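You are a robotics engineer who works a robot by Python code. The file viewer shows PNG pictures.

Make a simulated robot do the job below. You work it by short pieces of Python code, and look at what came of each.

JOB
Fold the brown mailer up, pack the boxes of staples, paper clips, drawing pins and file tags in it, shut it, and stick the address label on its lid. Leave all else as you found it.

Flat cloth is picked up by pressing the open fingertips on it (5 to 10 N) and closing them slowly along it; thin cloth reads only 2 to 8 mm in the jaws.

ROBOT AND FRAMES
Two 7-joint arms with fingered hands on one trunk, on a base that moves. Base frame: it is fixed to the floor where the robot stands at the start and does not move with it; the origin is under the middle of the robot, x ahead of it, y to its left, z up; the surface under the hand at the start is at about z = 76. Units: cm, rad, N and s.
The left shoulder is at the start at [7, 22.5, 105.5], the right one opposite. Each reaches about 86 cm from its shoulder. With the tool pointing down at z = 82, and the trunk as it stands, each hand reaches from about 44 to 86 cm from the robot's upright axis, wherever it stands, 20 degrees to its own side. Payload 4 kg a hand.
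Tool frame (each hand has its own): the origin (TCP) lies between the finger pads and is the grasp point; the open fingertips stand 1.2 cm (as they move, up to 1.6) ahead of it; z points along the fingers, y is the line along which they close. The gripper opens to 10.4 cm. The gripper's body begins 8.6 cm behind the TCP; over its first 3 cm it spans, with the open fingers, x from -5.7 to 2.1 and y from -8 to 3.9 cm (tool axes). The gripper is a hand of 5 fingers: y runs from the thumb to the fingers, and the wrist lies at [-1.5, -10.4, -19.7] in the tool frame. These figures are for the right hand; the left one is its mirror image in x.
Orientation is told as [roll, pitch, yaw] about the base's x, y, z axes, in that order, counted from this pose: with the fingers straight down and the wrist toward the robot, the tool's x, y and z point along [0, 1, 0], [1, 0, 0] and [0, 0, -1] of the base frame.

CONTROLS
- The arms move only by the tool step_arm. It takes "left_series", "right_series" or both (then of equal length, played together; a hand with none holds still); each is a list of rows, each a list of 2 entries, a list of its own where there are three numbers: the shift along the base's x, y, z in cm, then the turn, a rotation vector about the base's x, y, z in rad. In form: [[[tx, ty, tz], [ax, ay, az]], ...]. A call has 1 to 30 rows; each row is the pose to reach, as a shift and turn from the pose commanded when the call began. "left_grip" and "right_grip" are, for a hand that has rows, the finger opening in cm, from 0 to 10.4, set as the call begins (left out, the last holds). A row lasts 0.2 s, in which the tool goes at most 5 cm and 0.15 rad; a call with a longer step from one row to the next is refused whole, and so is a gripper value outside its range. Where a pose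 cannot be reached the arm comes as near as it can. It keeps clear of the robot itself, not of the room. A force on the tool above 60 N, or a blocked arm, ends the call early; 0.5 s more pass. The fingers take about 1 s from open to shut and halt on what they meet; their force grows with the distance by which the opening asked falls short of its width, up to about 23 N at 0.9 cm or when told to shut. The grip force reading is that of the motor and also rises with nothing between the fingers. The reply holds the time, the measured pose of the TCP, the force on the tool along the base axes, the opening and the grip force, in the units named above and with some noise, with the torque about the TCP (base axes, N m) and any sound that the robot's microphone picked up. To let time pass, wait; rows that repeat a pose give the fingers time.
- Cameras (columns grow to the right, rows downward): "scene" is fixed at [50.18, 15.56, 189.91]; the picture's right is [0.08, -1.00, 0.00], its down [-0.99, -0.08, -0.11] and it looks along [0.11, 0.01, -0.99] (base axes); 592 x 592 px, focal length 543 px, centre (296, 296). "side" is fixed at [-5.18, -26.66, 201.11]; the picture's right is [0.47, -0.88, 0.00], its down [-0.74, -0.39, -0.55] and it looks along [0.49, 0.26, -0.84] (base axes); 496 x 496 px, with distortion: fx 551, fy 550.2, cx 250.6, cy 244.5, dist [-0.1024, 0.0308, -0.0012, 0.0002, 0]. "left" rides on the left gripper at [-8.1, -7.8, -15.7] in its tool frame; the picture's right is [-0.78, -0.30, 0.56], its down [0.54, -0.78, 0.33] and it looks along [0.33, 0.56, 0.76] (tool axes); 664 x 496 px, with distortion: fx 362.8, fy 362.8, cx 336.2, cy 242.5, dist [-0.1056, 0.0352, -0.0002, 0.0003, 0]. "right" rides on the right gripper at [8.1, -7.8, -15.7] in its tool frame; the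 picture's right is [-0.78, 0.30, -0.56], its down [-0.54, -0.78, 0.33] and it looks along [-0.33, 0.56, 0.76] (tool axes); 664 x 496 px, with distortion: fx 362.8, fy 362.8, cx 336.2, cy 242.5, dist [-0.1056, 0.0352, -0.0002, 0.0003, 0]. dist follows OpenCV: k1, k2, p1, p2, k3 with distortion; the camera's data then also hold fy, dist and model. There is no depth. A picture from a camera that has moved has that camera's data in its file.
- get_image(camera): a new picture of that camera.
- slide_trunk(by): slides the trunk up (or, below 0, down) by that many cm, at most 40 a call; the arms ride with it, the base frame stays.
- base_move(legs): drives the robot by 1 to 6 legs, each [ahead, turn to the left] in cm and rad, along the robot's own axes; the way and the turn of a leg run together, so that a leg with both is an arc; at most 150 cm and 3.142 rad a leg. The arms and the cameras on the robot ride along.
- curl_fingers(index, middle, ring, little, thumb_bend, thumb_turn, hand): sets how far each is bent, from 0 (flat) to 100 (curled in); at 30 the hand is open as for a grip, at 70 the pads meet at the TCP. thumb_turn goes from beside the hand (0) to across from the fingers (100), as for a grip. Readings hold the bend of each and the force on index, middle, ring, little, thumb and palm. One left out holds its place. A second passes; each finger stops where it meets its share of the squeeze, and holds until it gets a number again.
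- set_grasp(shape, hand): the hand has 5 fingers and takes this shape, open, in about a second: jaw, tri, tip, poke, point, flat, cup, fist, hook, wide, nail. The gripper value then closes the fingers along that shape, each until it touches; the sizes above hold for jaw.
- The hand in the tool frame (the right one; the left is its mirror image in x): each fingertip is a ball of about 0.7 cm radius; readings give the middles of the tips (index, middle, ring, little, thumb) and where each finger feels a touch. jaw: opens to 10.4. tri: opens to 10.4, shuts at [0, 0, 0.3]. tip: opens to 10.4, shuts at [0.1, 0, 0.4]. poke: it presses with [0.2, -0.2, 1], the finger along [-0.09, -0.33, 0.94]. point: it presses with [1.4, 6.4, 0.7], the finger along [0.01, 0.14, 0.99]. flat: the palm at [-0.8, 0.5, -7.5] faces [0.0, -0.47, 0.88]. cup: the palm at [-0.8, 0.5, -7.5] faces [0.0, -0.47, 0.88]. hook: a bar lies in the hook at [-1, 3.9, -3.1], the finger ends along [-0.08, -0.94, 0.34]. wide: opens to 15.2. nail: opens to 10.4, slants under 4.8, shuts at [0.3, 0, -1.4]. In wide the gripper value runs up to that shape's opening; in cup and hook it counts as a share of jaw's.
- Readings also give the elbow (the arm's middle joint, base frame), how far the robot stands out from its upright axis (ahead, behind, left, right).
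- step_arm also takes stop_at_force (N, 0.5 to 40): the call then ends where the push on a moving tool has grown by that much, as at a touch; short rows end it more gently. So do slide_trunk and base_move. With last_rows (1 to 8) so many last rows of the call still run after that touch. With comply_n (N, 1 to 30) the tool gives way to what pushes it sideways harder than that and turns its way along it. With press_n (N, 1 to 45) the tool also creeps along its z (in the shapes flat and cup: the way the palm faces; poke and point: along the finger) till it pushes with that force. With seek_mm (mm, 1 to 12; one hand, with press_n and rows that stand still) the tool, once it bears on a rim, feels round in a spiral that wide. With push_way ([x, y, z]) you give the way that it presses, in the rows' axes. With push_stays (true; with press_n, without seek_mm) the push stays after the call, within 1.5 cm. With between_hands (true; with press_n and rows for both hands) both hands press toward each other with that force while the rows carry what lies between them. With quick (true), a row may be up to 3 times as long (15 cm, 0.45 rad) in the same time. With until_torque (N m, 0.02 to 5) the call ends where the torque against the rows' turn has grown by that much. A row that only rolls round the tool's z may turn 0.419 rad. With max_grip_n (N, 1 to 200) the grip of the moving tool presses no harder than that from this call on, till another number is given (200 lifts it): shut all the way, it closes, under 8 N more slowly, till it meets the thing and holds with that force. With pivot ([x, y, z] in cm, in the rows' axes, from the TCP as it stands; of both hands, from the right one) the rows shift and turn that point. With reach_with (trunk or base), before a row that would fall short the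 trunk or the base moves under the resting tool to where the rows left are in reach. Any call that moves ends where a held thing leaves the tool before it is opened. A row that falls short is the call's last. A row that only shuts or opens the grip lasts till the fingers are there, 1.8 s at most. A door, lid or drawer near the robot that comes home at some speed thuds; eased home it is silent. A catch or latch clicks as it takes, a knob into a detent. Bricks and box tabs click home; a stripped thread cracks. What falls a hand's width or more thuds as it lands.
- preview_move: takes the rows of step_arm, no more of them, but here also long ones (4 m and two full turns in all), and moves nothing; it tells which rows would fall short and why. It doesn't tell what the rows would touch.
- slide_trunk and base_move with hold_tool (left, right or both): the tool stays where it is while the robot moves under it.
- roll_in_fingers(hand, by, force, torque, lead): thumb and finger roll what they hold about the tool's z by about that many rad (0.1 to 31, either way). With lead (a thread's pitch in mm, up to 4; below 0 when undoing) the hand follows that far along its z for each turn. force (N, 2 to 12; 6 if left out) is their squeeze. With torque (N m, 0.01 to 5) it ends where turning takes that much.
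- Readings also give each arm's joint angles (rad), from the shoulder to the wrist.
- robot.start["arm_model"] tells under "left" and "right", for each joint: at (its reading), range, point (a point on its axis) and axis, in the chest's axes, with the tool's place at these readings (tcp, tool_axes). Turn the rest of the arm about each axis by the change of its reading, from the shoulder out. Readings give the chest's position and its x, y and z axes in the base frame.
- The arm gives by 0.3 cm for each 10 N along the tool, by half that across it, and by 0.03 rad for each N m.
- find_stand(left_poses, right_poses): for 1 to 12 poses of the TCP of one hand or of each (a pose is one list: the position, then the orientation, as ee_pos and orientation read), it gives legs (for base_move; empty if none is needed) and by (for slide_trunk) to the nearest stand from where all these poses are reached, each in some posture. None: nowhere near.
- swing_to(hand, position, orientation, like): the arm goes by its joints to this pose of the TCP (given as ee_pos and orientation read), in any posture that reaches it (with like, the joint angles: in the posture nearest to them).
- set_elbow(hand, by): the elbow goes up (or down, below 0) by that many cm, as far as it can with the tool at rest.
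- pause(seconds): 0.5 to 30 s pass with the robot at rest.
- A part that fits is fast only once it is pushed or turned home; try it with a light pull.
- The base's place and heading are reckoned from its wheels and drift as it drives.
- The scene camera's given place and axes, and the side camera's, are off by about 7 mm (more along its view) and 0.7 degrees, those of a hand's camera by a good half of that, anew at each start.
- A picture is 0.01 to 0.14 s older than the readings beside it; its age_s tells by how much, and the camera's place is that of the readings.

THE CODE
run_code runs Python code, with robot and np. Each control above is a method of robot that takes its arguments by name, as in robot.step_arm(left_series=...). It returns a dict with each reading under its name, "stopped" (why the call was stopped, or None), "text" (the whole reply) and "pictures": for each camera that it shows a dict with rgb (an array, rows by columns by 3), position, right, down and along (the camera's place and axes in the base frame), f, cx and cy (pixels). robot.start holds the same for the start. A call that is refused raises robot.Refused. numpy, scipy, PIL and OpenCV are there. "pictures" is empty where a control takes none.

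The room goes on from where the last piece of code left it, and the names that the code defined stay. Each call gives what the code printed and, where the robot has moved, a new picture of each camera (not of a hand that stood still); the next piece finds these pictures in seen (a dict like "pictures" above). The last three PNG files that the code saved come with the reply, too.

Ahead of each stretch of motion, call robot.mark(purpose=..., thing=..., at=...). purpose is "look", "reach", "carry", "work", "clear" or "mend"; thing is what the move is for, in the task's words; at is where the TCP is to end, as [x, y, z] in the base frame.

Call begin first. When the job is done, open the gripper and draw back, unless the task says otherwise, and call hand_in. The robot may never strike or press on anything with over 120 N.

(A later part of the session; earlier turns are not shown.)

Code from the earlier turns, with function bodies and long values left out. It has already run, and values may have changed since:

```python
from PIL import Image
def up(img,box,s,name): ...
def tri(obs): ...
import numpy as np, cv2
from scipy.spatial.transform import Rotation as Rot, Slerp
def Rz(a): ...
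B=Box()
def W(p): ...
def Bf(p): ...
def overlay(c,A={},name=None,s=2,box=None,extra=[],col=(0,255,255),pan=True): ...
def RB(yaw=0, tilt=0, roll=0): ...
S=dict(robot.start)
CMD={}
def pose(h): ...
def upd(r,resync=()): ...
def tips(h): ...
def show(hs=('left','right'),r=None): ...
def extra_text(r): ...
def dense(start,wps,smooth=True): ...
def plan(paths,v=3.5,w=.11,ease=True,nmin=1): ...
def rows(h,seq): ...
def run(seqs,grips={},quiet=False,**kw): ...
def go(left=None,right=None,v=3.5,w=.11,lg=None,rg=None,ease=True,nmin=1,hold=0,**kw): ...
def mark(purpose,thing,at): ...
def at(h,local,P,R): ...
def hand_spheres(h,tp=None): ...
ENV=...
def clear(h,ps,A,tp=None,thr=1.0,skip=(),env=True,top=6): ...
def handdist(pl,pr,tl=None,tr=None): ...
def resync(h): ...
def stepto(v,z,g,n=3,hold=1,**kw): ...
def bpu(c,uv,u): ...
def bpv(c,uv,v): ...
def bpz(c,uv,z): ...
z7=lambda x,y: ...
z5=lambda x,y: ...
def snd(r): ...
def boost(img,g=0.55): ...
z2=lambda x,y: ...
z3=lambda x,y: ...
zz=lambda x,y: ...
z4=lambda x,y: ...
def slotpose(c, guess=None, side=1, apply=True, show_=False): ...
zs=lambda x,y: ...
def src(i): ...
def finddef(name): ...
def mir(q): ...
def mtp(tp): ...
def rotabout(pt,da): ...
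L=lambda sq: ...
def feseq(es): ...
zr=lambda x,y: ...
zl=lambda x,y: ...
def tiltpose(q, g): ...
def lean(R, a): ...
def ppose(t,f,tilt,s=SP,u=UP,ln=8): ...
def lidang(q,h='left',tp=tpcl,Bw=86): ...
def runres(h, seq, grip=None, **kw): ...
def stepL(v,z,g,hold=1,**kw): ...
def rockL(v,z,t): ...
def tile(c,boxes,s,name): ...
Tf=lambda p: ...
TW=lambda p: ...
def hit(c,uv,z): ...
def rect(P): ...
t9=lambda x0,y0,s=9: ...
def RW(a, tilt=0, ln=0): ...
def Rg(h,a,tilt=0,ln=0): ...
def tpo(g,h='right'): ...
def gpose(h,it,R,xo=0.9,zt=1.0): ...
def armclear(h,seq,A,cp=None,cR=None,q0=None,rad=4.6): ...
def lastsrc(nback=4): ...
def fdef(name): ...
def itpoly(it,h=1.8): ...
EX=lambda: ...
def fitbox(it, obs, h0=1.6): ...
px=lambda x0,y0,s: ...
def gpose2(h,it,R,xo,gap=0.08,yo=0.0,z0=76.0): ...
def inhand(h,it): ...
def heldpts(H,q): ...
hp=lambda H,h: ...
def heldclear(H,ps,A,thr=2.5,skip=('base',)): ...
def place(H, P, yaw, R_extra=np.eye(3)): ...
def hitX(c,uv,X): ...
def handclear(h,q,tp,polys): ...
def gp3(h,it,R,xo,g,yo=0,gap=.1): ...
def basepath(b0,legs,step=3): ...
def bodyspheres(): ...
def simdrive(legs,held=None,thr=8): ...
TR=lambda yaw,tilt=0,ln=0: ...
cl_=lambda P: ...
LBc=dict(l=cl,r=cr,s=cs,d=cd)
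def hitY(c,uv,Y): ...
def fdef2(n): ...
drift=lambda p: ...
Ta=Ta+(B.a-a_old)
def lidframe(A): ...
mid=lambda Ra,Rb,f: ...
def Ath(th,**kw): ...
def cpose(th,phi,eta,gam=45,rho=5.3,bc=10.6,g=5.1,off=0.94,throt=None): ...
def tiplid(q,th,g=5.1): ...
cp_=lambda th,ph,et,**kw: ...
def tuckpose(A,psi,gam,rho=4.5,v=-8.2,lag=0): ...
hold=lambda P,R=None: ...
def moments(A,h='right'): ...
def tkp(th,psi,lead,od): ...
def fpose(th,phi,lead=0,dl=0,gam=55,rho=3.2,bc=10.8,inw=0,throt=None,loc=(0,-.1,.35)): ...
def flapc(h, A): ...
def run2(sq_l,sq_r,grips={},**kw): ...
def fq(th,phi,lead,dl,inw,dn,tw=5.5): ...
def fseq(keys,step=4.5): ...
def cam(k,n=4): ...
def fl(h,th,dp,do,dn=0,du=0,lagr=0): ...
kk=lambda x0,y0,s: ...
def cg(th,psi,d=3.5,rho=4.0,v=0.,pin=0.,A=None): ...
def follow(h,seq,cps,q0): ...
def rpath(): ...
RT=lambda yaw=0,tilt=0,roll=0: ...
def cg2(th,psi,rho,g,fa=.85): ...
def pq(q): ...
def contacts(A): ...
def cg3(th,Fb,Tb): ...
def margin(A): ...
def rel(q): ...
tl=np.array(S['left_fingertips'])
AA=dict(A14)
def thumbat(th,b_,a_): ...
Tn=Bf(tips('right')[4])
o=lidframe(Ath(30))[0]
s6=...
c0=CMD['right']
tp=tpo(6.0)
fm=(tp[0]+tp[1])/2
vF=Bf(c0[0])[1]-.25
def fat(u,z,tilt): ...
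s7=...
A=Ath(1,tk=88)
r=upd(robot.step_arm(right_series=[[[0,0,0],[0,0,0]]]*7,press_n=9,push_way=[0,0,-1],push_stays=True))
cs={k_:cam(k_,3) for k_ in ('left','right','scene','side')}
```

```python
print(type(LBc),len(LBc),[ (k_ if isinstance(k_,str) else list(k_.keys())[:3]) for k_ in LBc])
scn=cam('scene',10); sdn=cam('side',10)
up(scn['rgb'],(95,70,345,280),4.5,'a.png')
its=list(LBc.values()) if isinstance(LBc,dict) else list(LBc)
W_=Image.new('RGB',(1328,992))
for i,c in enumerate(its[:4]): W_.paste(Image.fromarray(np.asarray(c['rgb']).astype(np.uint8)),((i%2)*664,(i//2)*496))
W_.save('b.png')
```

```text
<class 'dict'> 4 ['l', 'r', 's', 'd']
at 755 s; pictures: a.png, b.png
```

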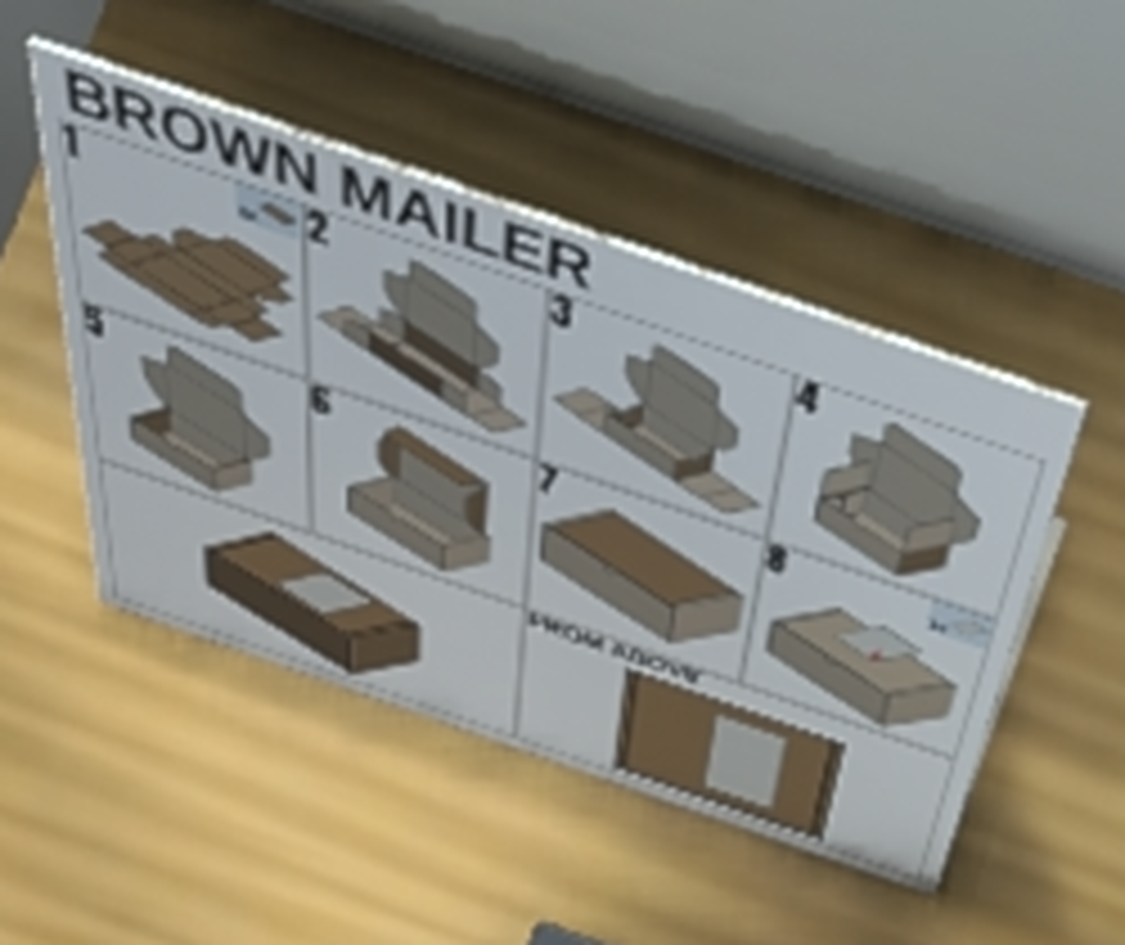

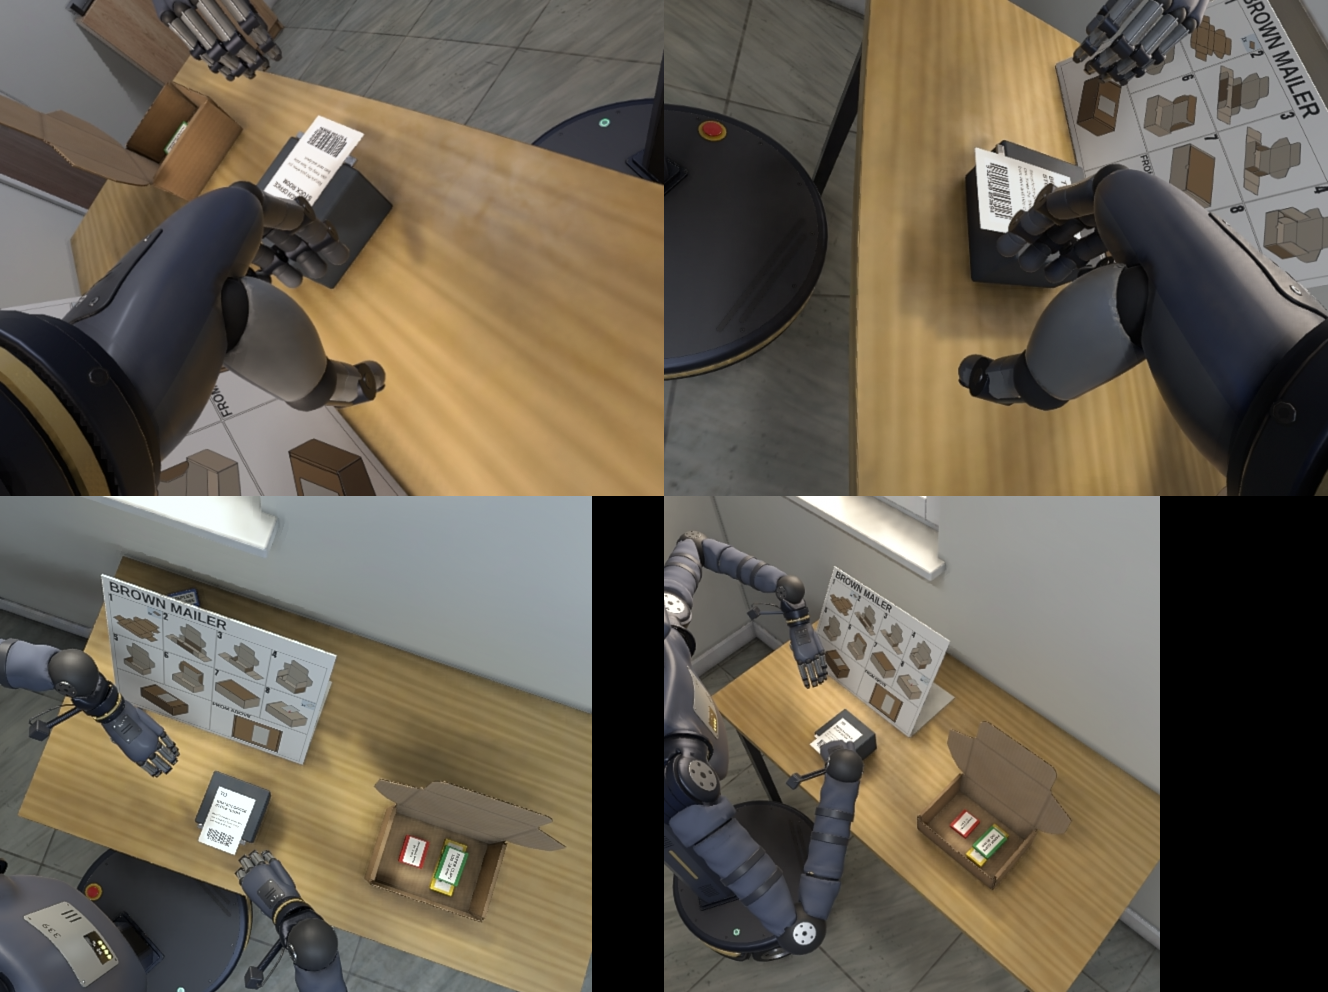

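```python
import cv2
Hh=cv2.getPerspectiveTransform(np.float32([(627,671),(843,743),(822,838),(617,767)]),np.float32([(7.85,11.85),(7.85,-11.85),(-7.85,-11.85),(-7.85,11.85)]))
print('label on lid (u,v):',np.round(cv2.perspectiveTransform(np.float32([[(712,714),(785,738),(771,808),(706,786)]]),Hh)[0],1))
up(scn['rgb'],(185,265,285,365),9,'a.png'); up(sdn['rgb'],(140,205,225,290),10,'b.png')
W_=Image.new('RGB',(1400,750)); W_.paste(Image.fromarray(boost(LBc['l']['rgb'],.8)[100:250,255:395]).resize((700,750),Image.LANCZOS),(0,0)); W_.paste(Image.fromarray(boost(LBc['r']['rgb'],.8)[135:285,290:430]).resize((700,750),Image.LANCZOS),(700,0)); W_.save('c.png')
```

```text
label on lid (u,v): [[ 5.7  2.1]
 [ 5.7 -5.9]
 [-5.9 -5.8]
 [-5.9  1.6]]
at 755 s; pictures: a.png, b.png, c.png
```

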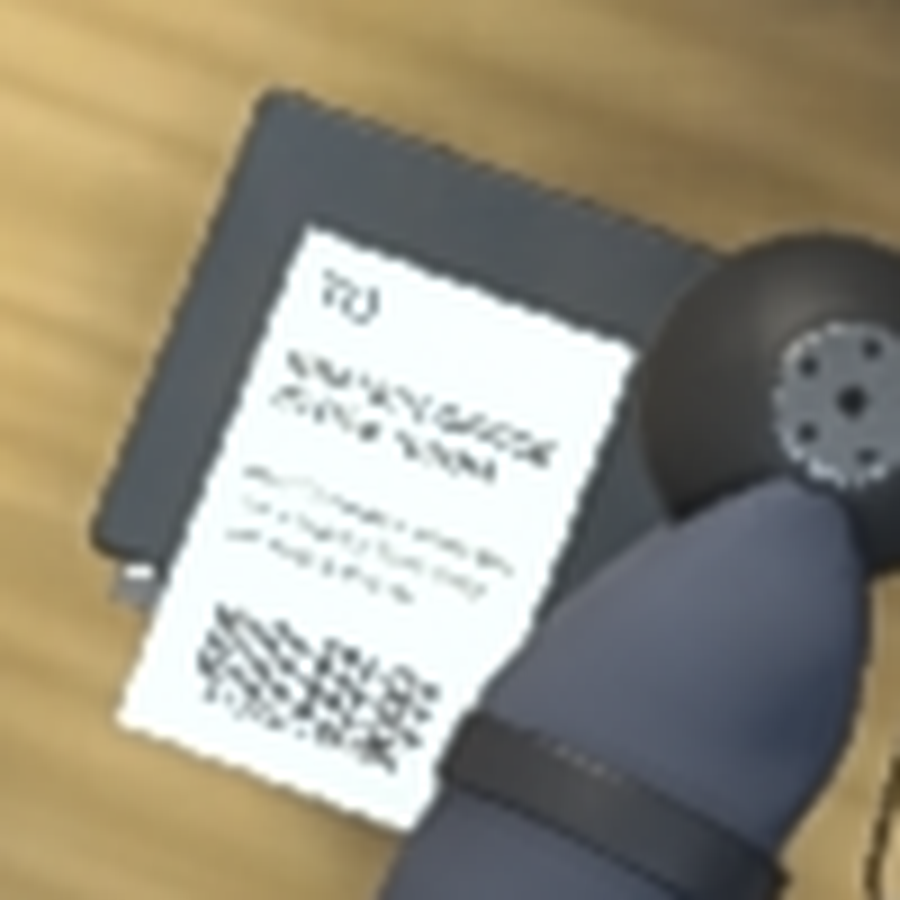

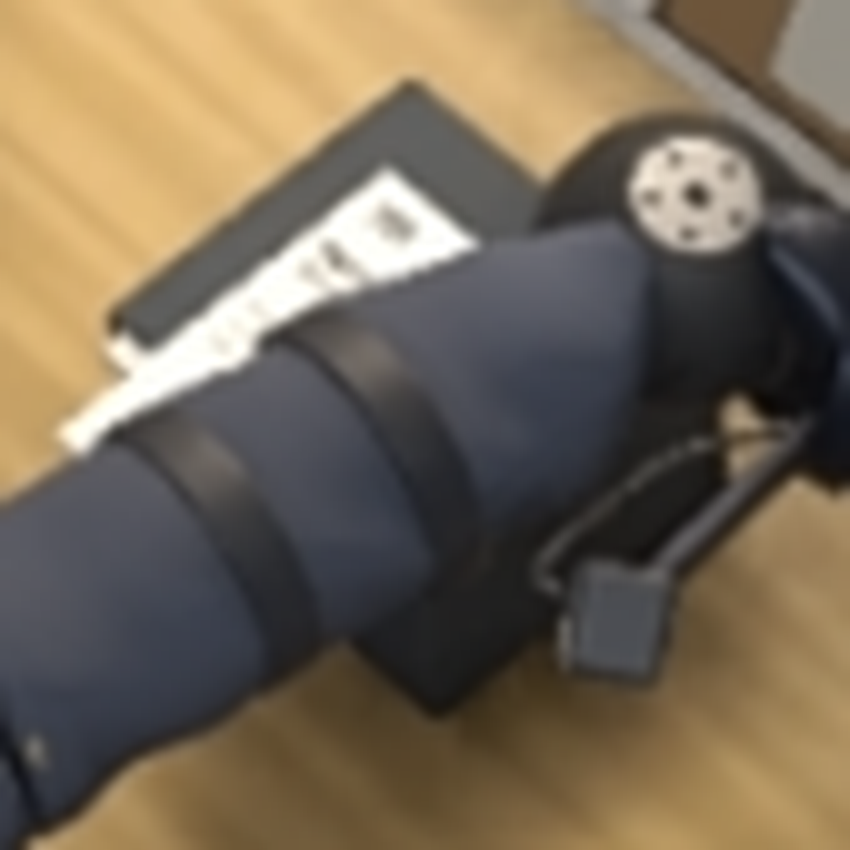

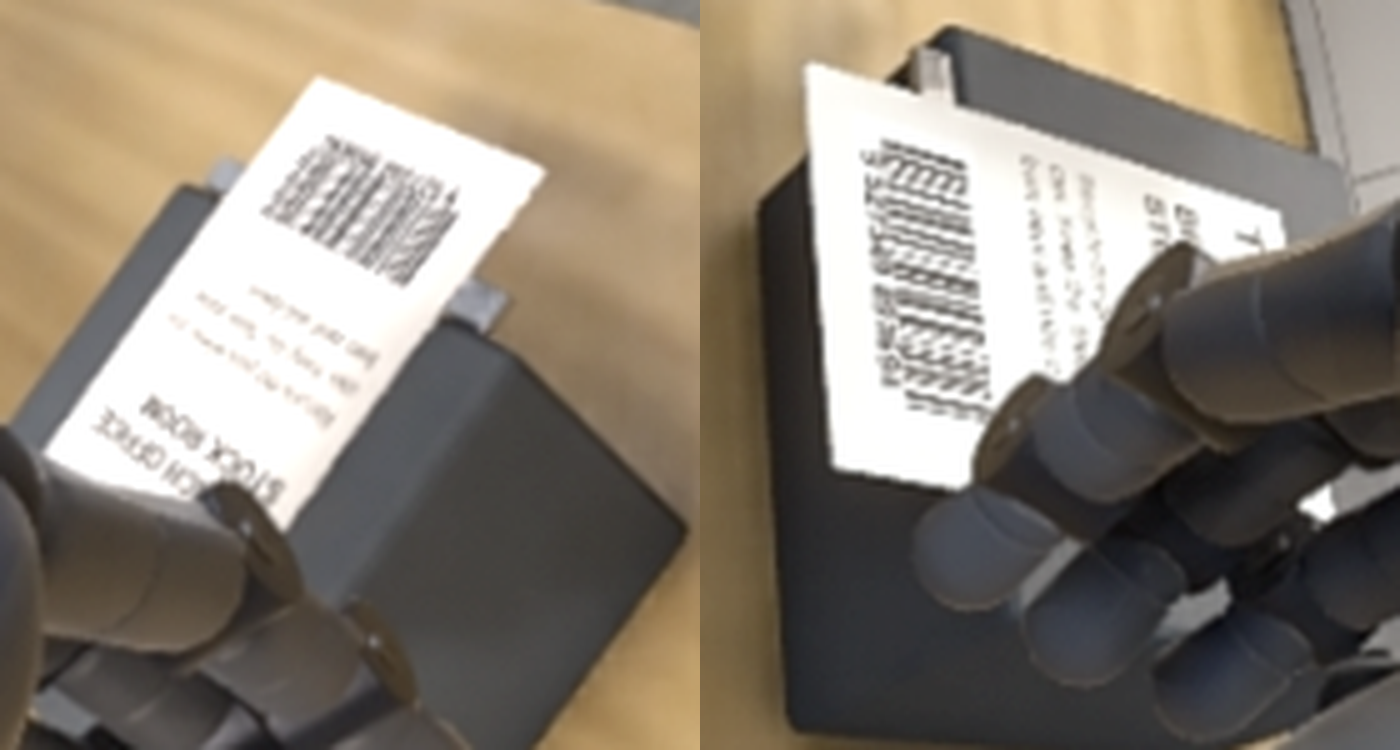

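```python
l_=kk(255,100,5); r_=kk(290,135,5); s_=kk(185,265,9); d_=kk(140,205,10); Ll,Lr=LBc['l'],LBc['r']
for nm,ob_ in (('NL',[(Ll,l_(546,172)),(Lr,r_(107,63))]),('NR',[(Ll,l_(318,76)),(Lr,r_(133,468))]),('barL',[(Ll,l_(512,297)),(Lr,r_(215,47))]),
               ('NL s',[(scn,s_(118,720)),(sdn,d_(58,435))]),('FL s',[(scn,s_(308,226)),(sdn,d_(388,168))]),('FL rs',[(Lr,r_(580,212)),(scn,s_(308,226))])):
    X,e=tri([(c,np.array(uv)) for c,uv in ob_]); print(nm,np.round(Tf(X),2),e)
for z in(83.0,83.5):
    print(z,[np.round(Tf(hit(scn,s_(*p),z)),2).tolist() for p in((118,720),(308,226),(640,352),(408,834),(112,598))])
print(np.round(Tf(hit(Ll,l_(688,532),76.1)),2))
```

```text
NL [36.28 46.21 83.58] [array([-0.9,  0.5]), array([-1. , -0.6])]
NR [36.08 38.55 83.59] [array([-0.6,  0.2]), array([-0.9, -0.4])]
barL [38.7  47.33 83.53] [array([-1.1,  0.5]), array([-1.1, -0.6])]
NL s [36.05 46.21 83.42] [array([-0.,  0.]), array([ 0., -0.])]
FL s [47.59 45.98 83.6 ] [array([-0.1,  0. ]), array([ 0.1, -0. ])]
FL rs [47.61 45.91 83.8 ] [array([-0.1, -0.3]), array([ 0.2, -0. ])]
83.0 [[36.03, 46.27, 83.0], [47.64, 46.07, 83.0], [47.42, 38.19, 83.0], [35.78, 39.43, 83.0], [38.5, 47.32, 83.0]]
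83.5 [[36.05, 46.19, 83.5], [47.61, 45.99, 83.5], [47.39, 38.15, 83.5], [35.8, 39.38, 83.5], [38.51, 47.23, 83.5]]
[39.58 48.1  76.1 ]
at 755 s; pictures: none, as the robot has not moved
```

```python
LB=dict(X=36.05,Y=42.35,z=83.55,yaw=-1.3)
ENV['label']=TW([36.05,38.5,83.55])[None].repeat(4,0); ENV['label']=np.array([TW(p) for p in([36.0,38.5,83.55],[36.1,46.2,83.55],[47.6,46,83.55],[47.5,38.3,83.55])])
AA=dict(AA,lid=180-AA['B']+2,tk=86,fL=89,fR=89)
TI=75; Rp=RT(LB['yaw'],TI); qg=(TW([37.1,42.3,83.55]),Rp); qpre=(TW([32.3,42.3,84.3]),Rp)
c0=CMD['left']; wl=[(c0[0]+Rz(B.a)@[-.3,1.2,2.8],c0[1]),(W([-5,21,14.5]),mid(c0[1],Rp,.2)),(TW([33,34,90]),mid(c0[1],Rp,.65)),(TW([30.5,41,86]),mid(c0[1],Rp,.95)),qpre]
ps=dense(c0,wl+[qg])[::10]+[qg]; clear('left',ps[2:],AA,tl,thr=2.0,skip=('table',)); print(min(handdist(q,pose('right'),tl,tpo(6)) for q in ps[::4]))
s=plan({'left':wl+[qg]},4.5,.14,False); print(robot.preview_move(left_series=rows('left',s['left']))['text'][:400])
qplace=(W([-4.6,-2,9.6]),RB(0,70)); qq=armclear('left',ps[::8]+[qg],AA); armclear('left',dense(qg,[(qg[0]+[0,0,8],Rp),(qplace[0]+[0,0,6],qplace[1]),qplace])[::60]+[qplace],AA,q0=qq)
P,rad,nm=hand_spheres('left',tl); X=Tf(qg[0]+P@qg[1].T); i=np.argsort(X[:,2]-rad)[:5]; print([(nm[j],np.round(X[j],1).tolist(),rad[j]) for j in i]); print('table edge',Tf(hit(scn,(300,423),76)))
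```

```text
left [(1.1, 'indextip', 'label', '@49'), (1.1, 'thumbtip', 'label', '@47'), (1.2, 'middletip', 'label', '@48'), (1.3, 'indextip', 'L', '@0'), (1.3, 'ringtip', 'label', '@49'), (1.6, 'indextip', 'disp', '@49'), (1.6, 'middletip', 'L', '@0'), (1.7, 'indextip', 'Li', '@0'), (1.7, 'middletip', 'disp', '@49'), (1.8, 'littletip', 'label', '@49'), (1.9, 'ringtip', 'disp', '@49')]
(9.1, 'indextip', 'index')
every row is in reach
left fingertips at the last pose, as now bent (base frame): [[50.6, 28.5, 84.9], [51.1, 30.2, 84.8], [51.2, 31.8, 85.0], [50.5, 33.6, 85.5], [49.5, 29.5, 80.7]]
[-0. 14.  7.] err 0.0 mar 0.78 j2 reach 60.1 elb [-39.  31.  20.] disp 4.3
[-3. 18. 12.] err 0.0 mar 1.01 j2 reach 54.7 elb [-45.  37.  20.] label 8.0
[-8. 23. 14.] err 0.0 mar 0.93 j4 reach 47.9 elb [-54.  41.  19.] label 8.4
[-15.  27.  14.] err 0.0 mar 0.69 j4 reach 42.5 elb [-65.  40.  18.] label 12.0
[-22.  32.  14.] err 0.0 mar 0.57 j4 reach 39.4 elb [-73.  33.  15.] label 18.8
[-24.  37.  11.] err 0.0 mar 0.64 j2 reach 42.0 elb [-73.  23.  10.] label 21.9
[-21.  40.   8.] err 0.0 mar 0.54 j2 reach 47.2 elb [-67.  21.   8.] label 18.7
[-19.  41.   7.] err 0.0 mar 0.57 j2 reach 48.5 elb [-66.  22.   8.] label 16.7
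[-19.  41.   7.] err 0.0 mar 0.58 j2 reach 48.5 elb [-66.  22.   8.] label 16.7
[-19.  41.  13.] err 0.0 mar 0.65 j2 reach 44.0 elb [-68.  24.   9.] label 16.1
[-18.  37.  15.] err 0.0 mar 0.64 j2 reach 41.2 elb [-68.  23.   9.] label 15.6
[-16.  31.  15.] err 0.0 mar 0.57 j2 reach 39.7 elb [-67.  21.   8.] label 14.9
[-14.  26.  15.] err 0.0 mar 0.49 j2 reach 39.0 elb [-66.  18.   8.] label 15.7
[-12.  20.  15.] err 0.0 mar 0.39 j2 reach 39.1 elb [-64.  15.   7.] label 17.9
[-10.  14.  15.] err 0.0 mar 0.28 j2 reach 40.1 elb [-63.  12.   8.] label 21.2
[-8.  9. 16.] err 0.0 mar 0.16 j2 reach 41.7 elb [-61.   8.   8.] lid 19.2
[-6.  3. 16.] err 0.0 mar 0.04 j2 reach 44.1 elb [-59.   4.   9.] lid 17.4
[-5. -2. 15.] err 0.0 mar 0.04 j2 reach 47.1 elb [-57.   4.   9.] lid 15.7
[-5. -2. 10.] err 0.0 mar 0.16 j2 reach 50.3 elb [-56.   8.   8.] tk 15.2
[('wrist', [15.4, 44.3, 78.6], np.float64(4.2)), ('wrist', [17.7, 44.2, 79.5], np.float64(3.9)), ('wrist', [20.0, 44.2, 80.4], np.float64(3.6)), ('camera', [18.5, 34.1, 79.6], np.float64(2.1)), ('wrist', [22.3, 44.1, 81.3], np.float64(3.3))]
table edge [27.54611128 21.92668509 76.        ]
at 755 s; pictures: scene, side
```

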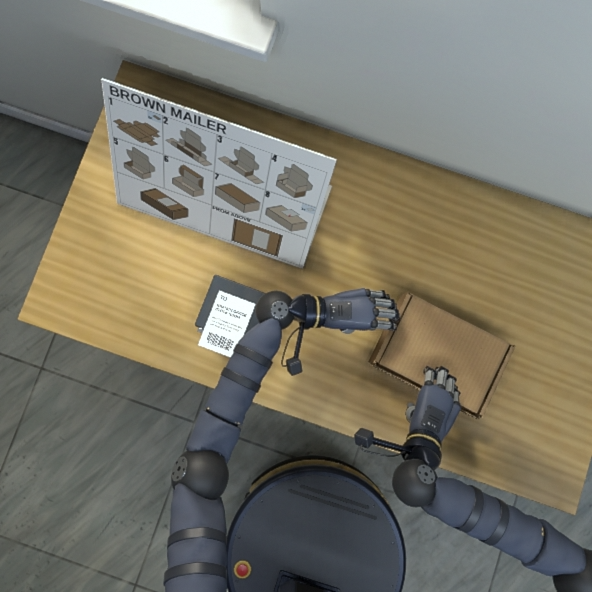

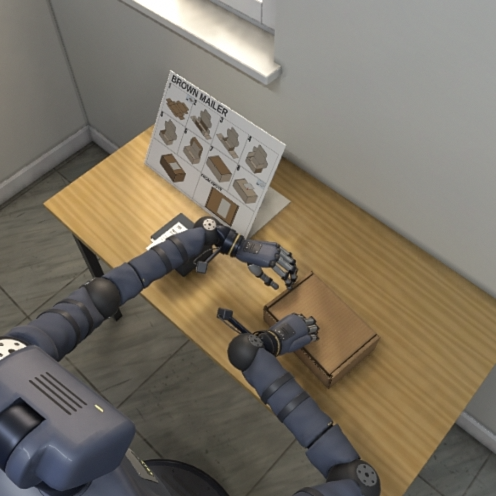

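```python
mark('reach','address label',qg[0])
s=plan({'left':wl},3.8,.12)['left']
r=runres('left',s,quiet=True); CMD['left']=pose('left') if np.linalg.norm(pose('left')[0]-CMD['left'][0])>.45 else CMD['left']; show(); print(extra_text(r),np.round(Tf(pose('left')[0]),2),np.round(Tf(CMD['left'][0]),2))
cs={k_:cam(k_,5) for k_ in ('left','right','scene','side')}
lab=np.vstack([ENV['label'],ENV['label'][:1]])
overlay(cs['left'],AA,'a.png',4,box=(300,220,550,440),pan=False,extra=[lab]); overlay(cs['scene'],AA,'b.png',7,box=(160,270,290,410),pan=False,extra=[lab]+[t[None] for t in tips('left')[:3]])
```

```text
!! off target left [-0.4 -0.1 -0.8]
left box [-24.02  39.69   7.2 ] rpy [ -0.9 -74.4   7.9] err [0. 0. 0.] F(box) [ 0.6 -0.4  0.3] w 2.72 ff [0.1, 0.1, 0.0, 0.1, 0.0, 0.1] q [-0.32  0.11  0.51  1.66 -0.56  0.74  0.88]
right box [-8.19  1.3   7.65] rpy [ -0.  -12.8   0.1] err [-0.07  0.    0.21] F(box) [-2.8 -1.2  9. ] w 6.15 ff [0.0, 9.3, 0.0, 0.0, 0.0, 0.0] q [ 1.02  0.3  -1.43  1.78  0.18 -1.63  1.53]
t 758.5 stopped: None
['right_still pressing with: 9', 'right_touch: [-, [-0.96, 3.65, 1.2], -, -, -]', "left joints allow a turn about the tool's z of: [3.491, -0.873]"] [31.96 42.15 83.48] [31.96 42.15 83.48]
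at 758 s; pictures: scene, left, side, a.png, b.png
```

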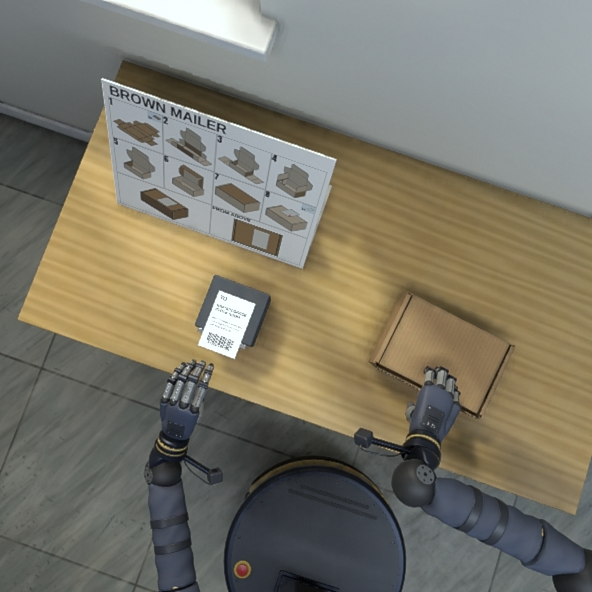

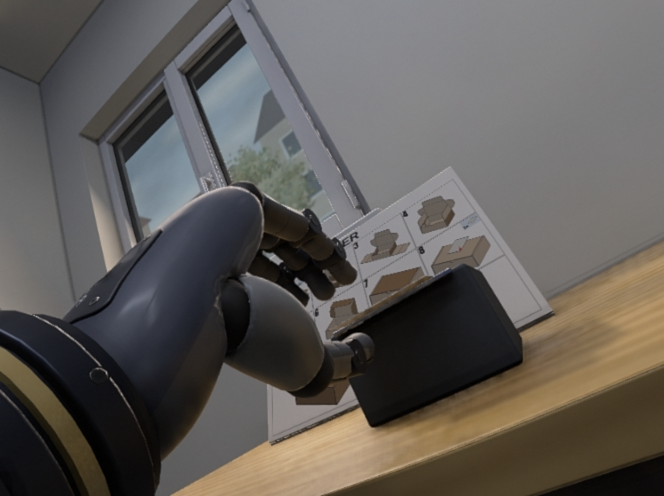

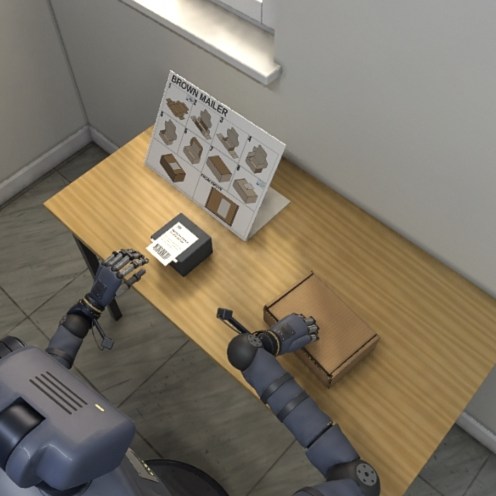

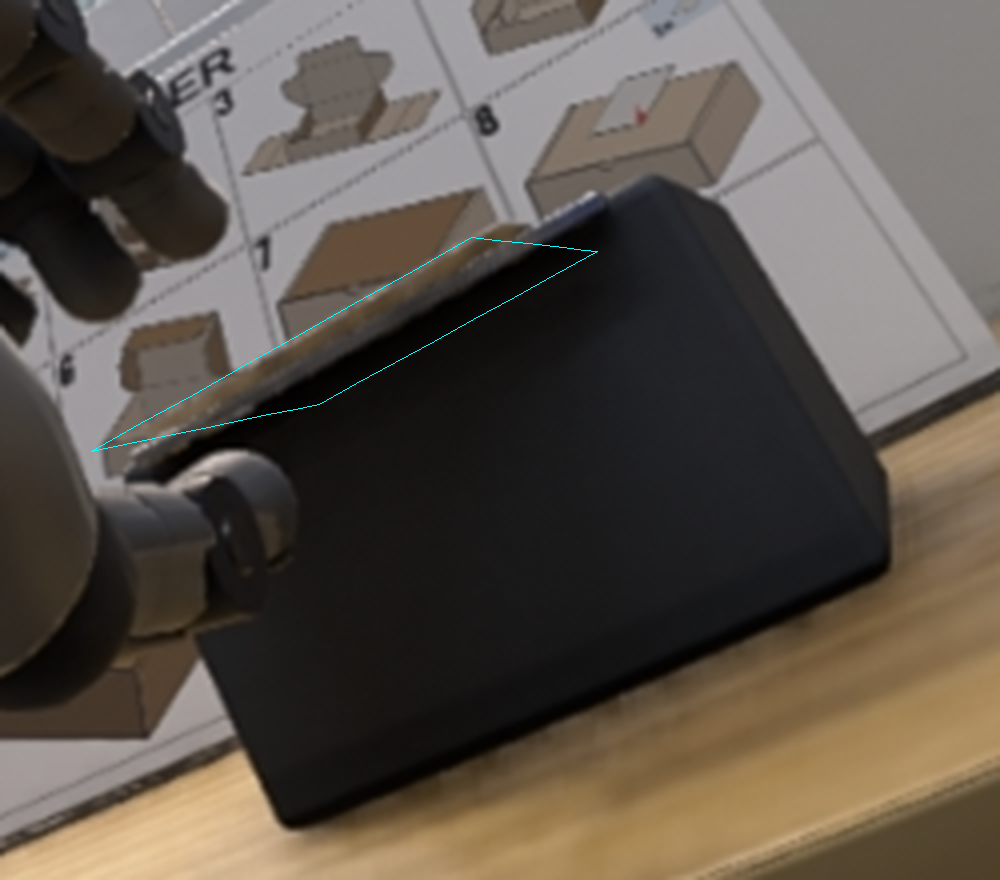

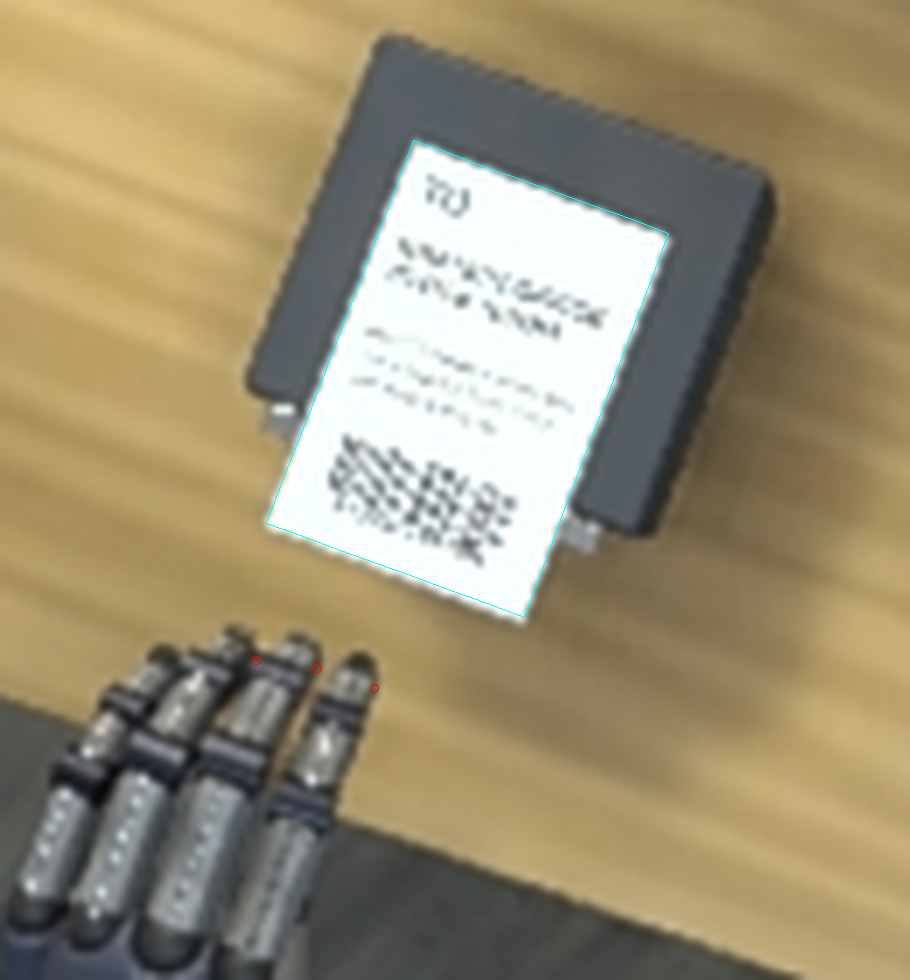

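```python
ENV['label']=ENV['label']+Rz(Ta)@[-.12,-.6,0]; ENV['disp']=ENV['disp']+Rz(Ta)@[-.12,-.6,0]
qg=(TW([37.0,41.75,83.55]),Rp); mark('reach','address label',qg[0])
r=go(left=[qg],v=1.6,quiet=True); show(['left']); print(np.round(Tf(pose('left')[0]),2),np.round([Tf(x) for x in tips('left')],2))
cs={k_:cam(k_,4) for k_ in ('left','scene')}; lab=np.vstack([ENV['label'],ENV['label'][:1]])
overlay(cs['left'],AA,'a.png',4,box=(270,200,520,420),pan=False,extra=[lab]); overlay(cs['scene'],AA,'b.png',7,box=(160,270,290,410),pan=False,extra=[t[None] for t in tips('left')[:3]])
```

```text
left box [-18.7   40.31   7.59] rpy [  0.1 -75.1   6.7] err [0.28 0.27 0.32] F(box) [ 0.  -0.1  0.3] w 2.72 ff [0.1, 0.0, 0.0, 0.0, 0.0, 0.0] q [-0.18  0.14  0.45  1.56 -0.58  0.7   0.85]
t 759.8 stopped: None
[37.32 41.98 83.87] [[38.23 41.35 85.82]
 [38.23 43.04 85.71]
 [37.93 44.66 85.96]
 [36.89 46.19 86.45]
 [37.06 41.95 81.7 ]]
at 760 s; pictures: scene, left, side, a.png, b.png
```

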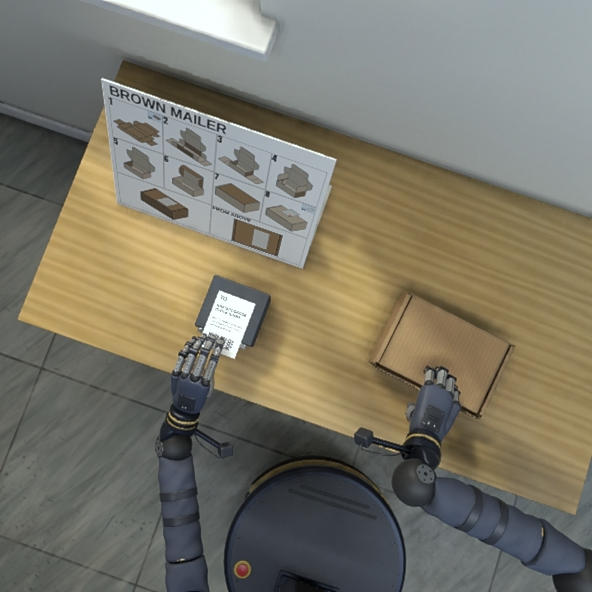

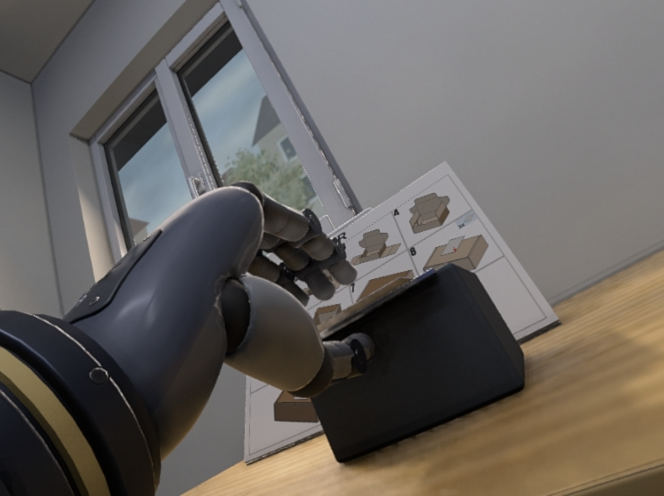

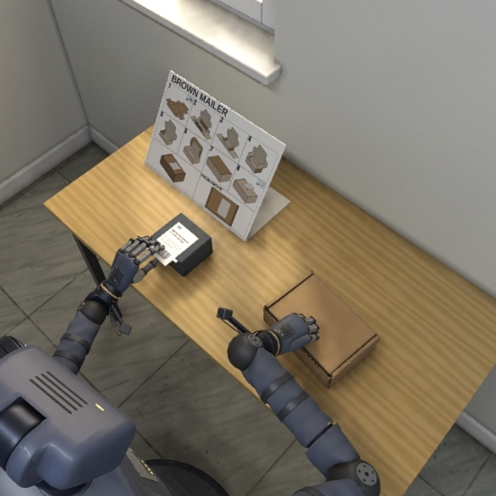

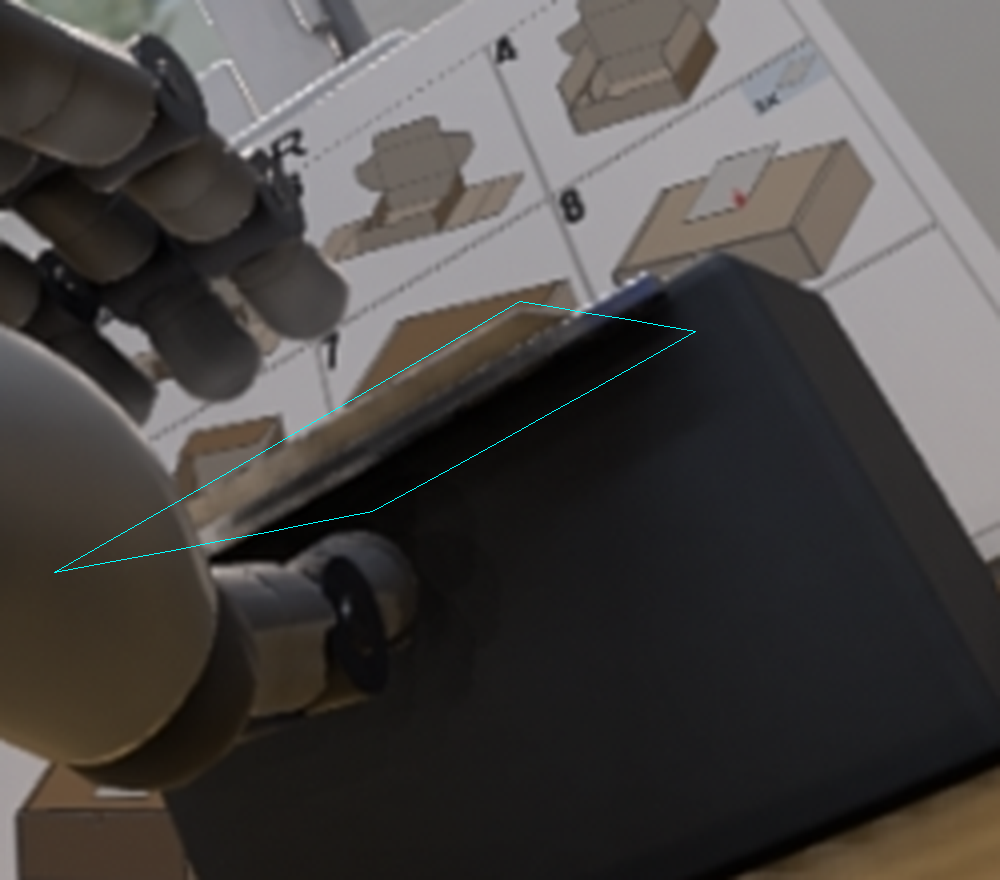

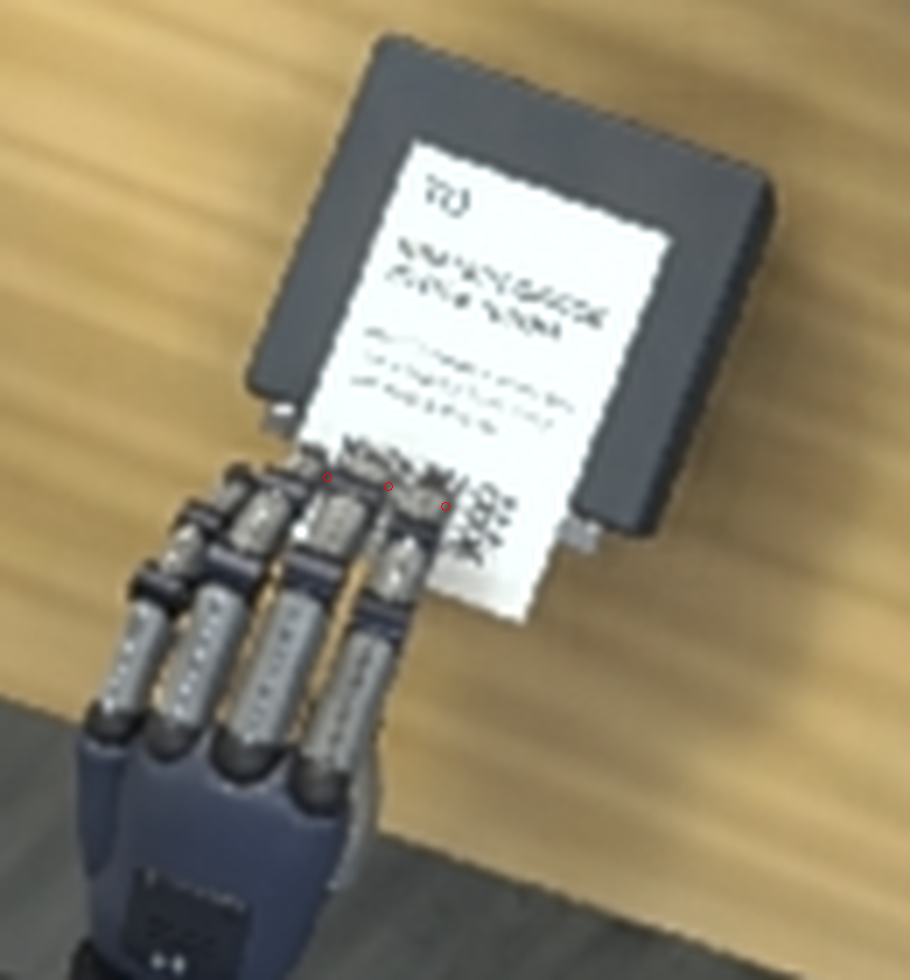

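```python
q=(CMD['left'][0]+Rz(Ta)@[-.2,-.15,-.27],CMD['left'][1])
r=run({'left':[q]*6},{'left':0},quiet=True,max_grip_n=7); show(['left']); print(extra_text(r),snd(r),np.round([Tf(x) for x in tips('left')],2),S['left_wrist_torque'])
cs={k_:cam(k_,4) for k_ in ('left','scene')}
overlay(cs['left'],AA,'a.png',4,box=(270,200,520,420),pan=False); overlay(cs['scene'],AA,'b.png',7,box=(160,270,290,410),pan=False)
```

```text
left box [-19.03  39.86   7.25] rpy [  0.4 -75.2   6.5] err [0.13 0.   0.25] F(box) [1.1 0.5 1.7] w 0.03 ff [2.1, 1.4, 1.7, 0.0, 3.5, 0.0] q [-0.18  0.13  0.46  1.56 -0.57  0.71  0.84]
t 761.5 stopped: None
['left_mean force: [-0.23, -0.06, 0.93]', 'left_touch: [[-0.64, 0.03, 0.48], [1.22, 0.13, 0.51], [2.75, 0.0, 0.2], -, [0.02, -0.12, 0.03]]', 'right_mean force: [-3.49, -0.07, 8.79]', 'right_still pressing with: 9', 'right_touch: [-, [-1.08, 3.68, 1.19], -, -, -]', "left joints allow a turn about the tool's z of: [3.491, -0.873]"] [] [[37.43 40.95 83.98]
 [37.52 42.67 84.1 ]
 [37.17 44.35 84.01]
 [35.96 45.9  84.23]
 [37.02 41.56 82.75]] [0.01, -0.03, 0.02]
at 761 s; pictures: scene, left, side, a.png, b.png
```

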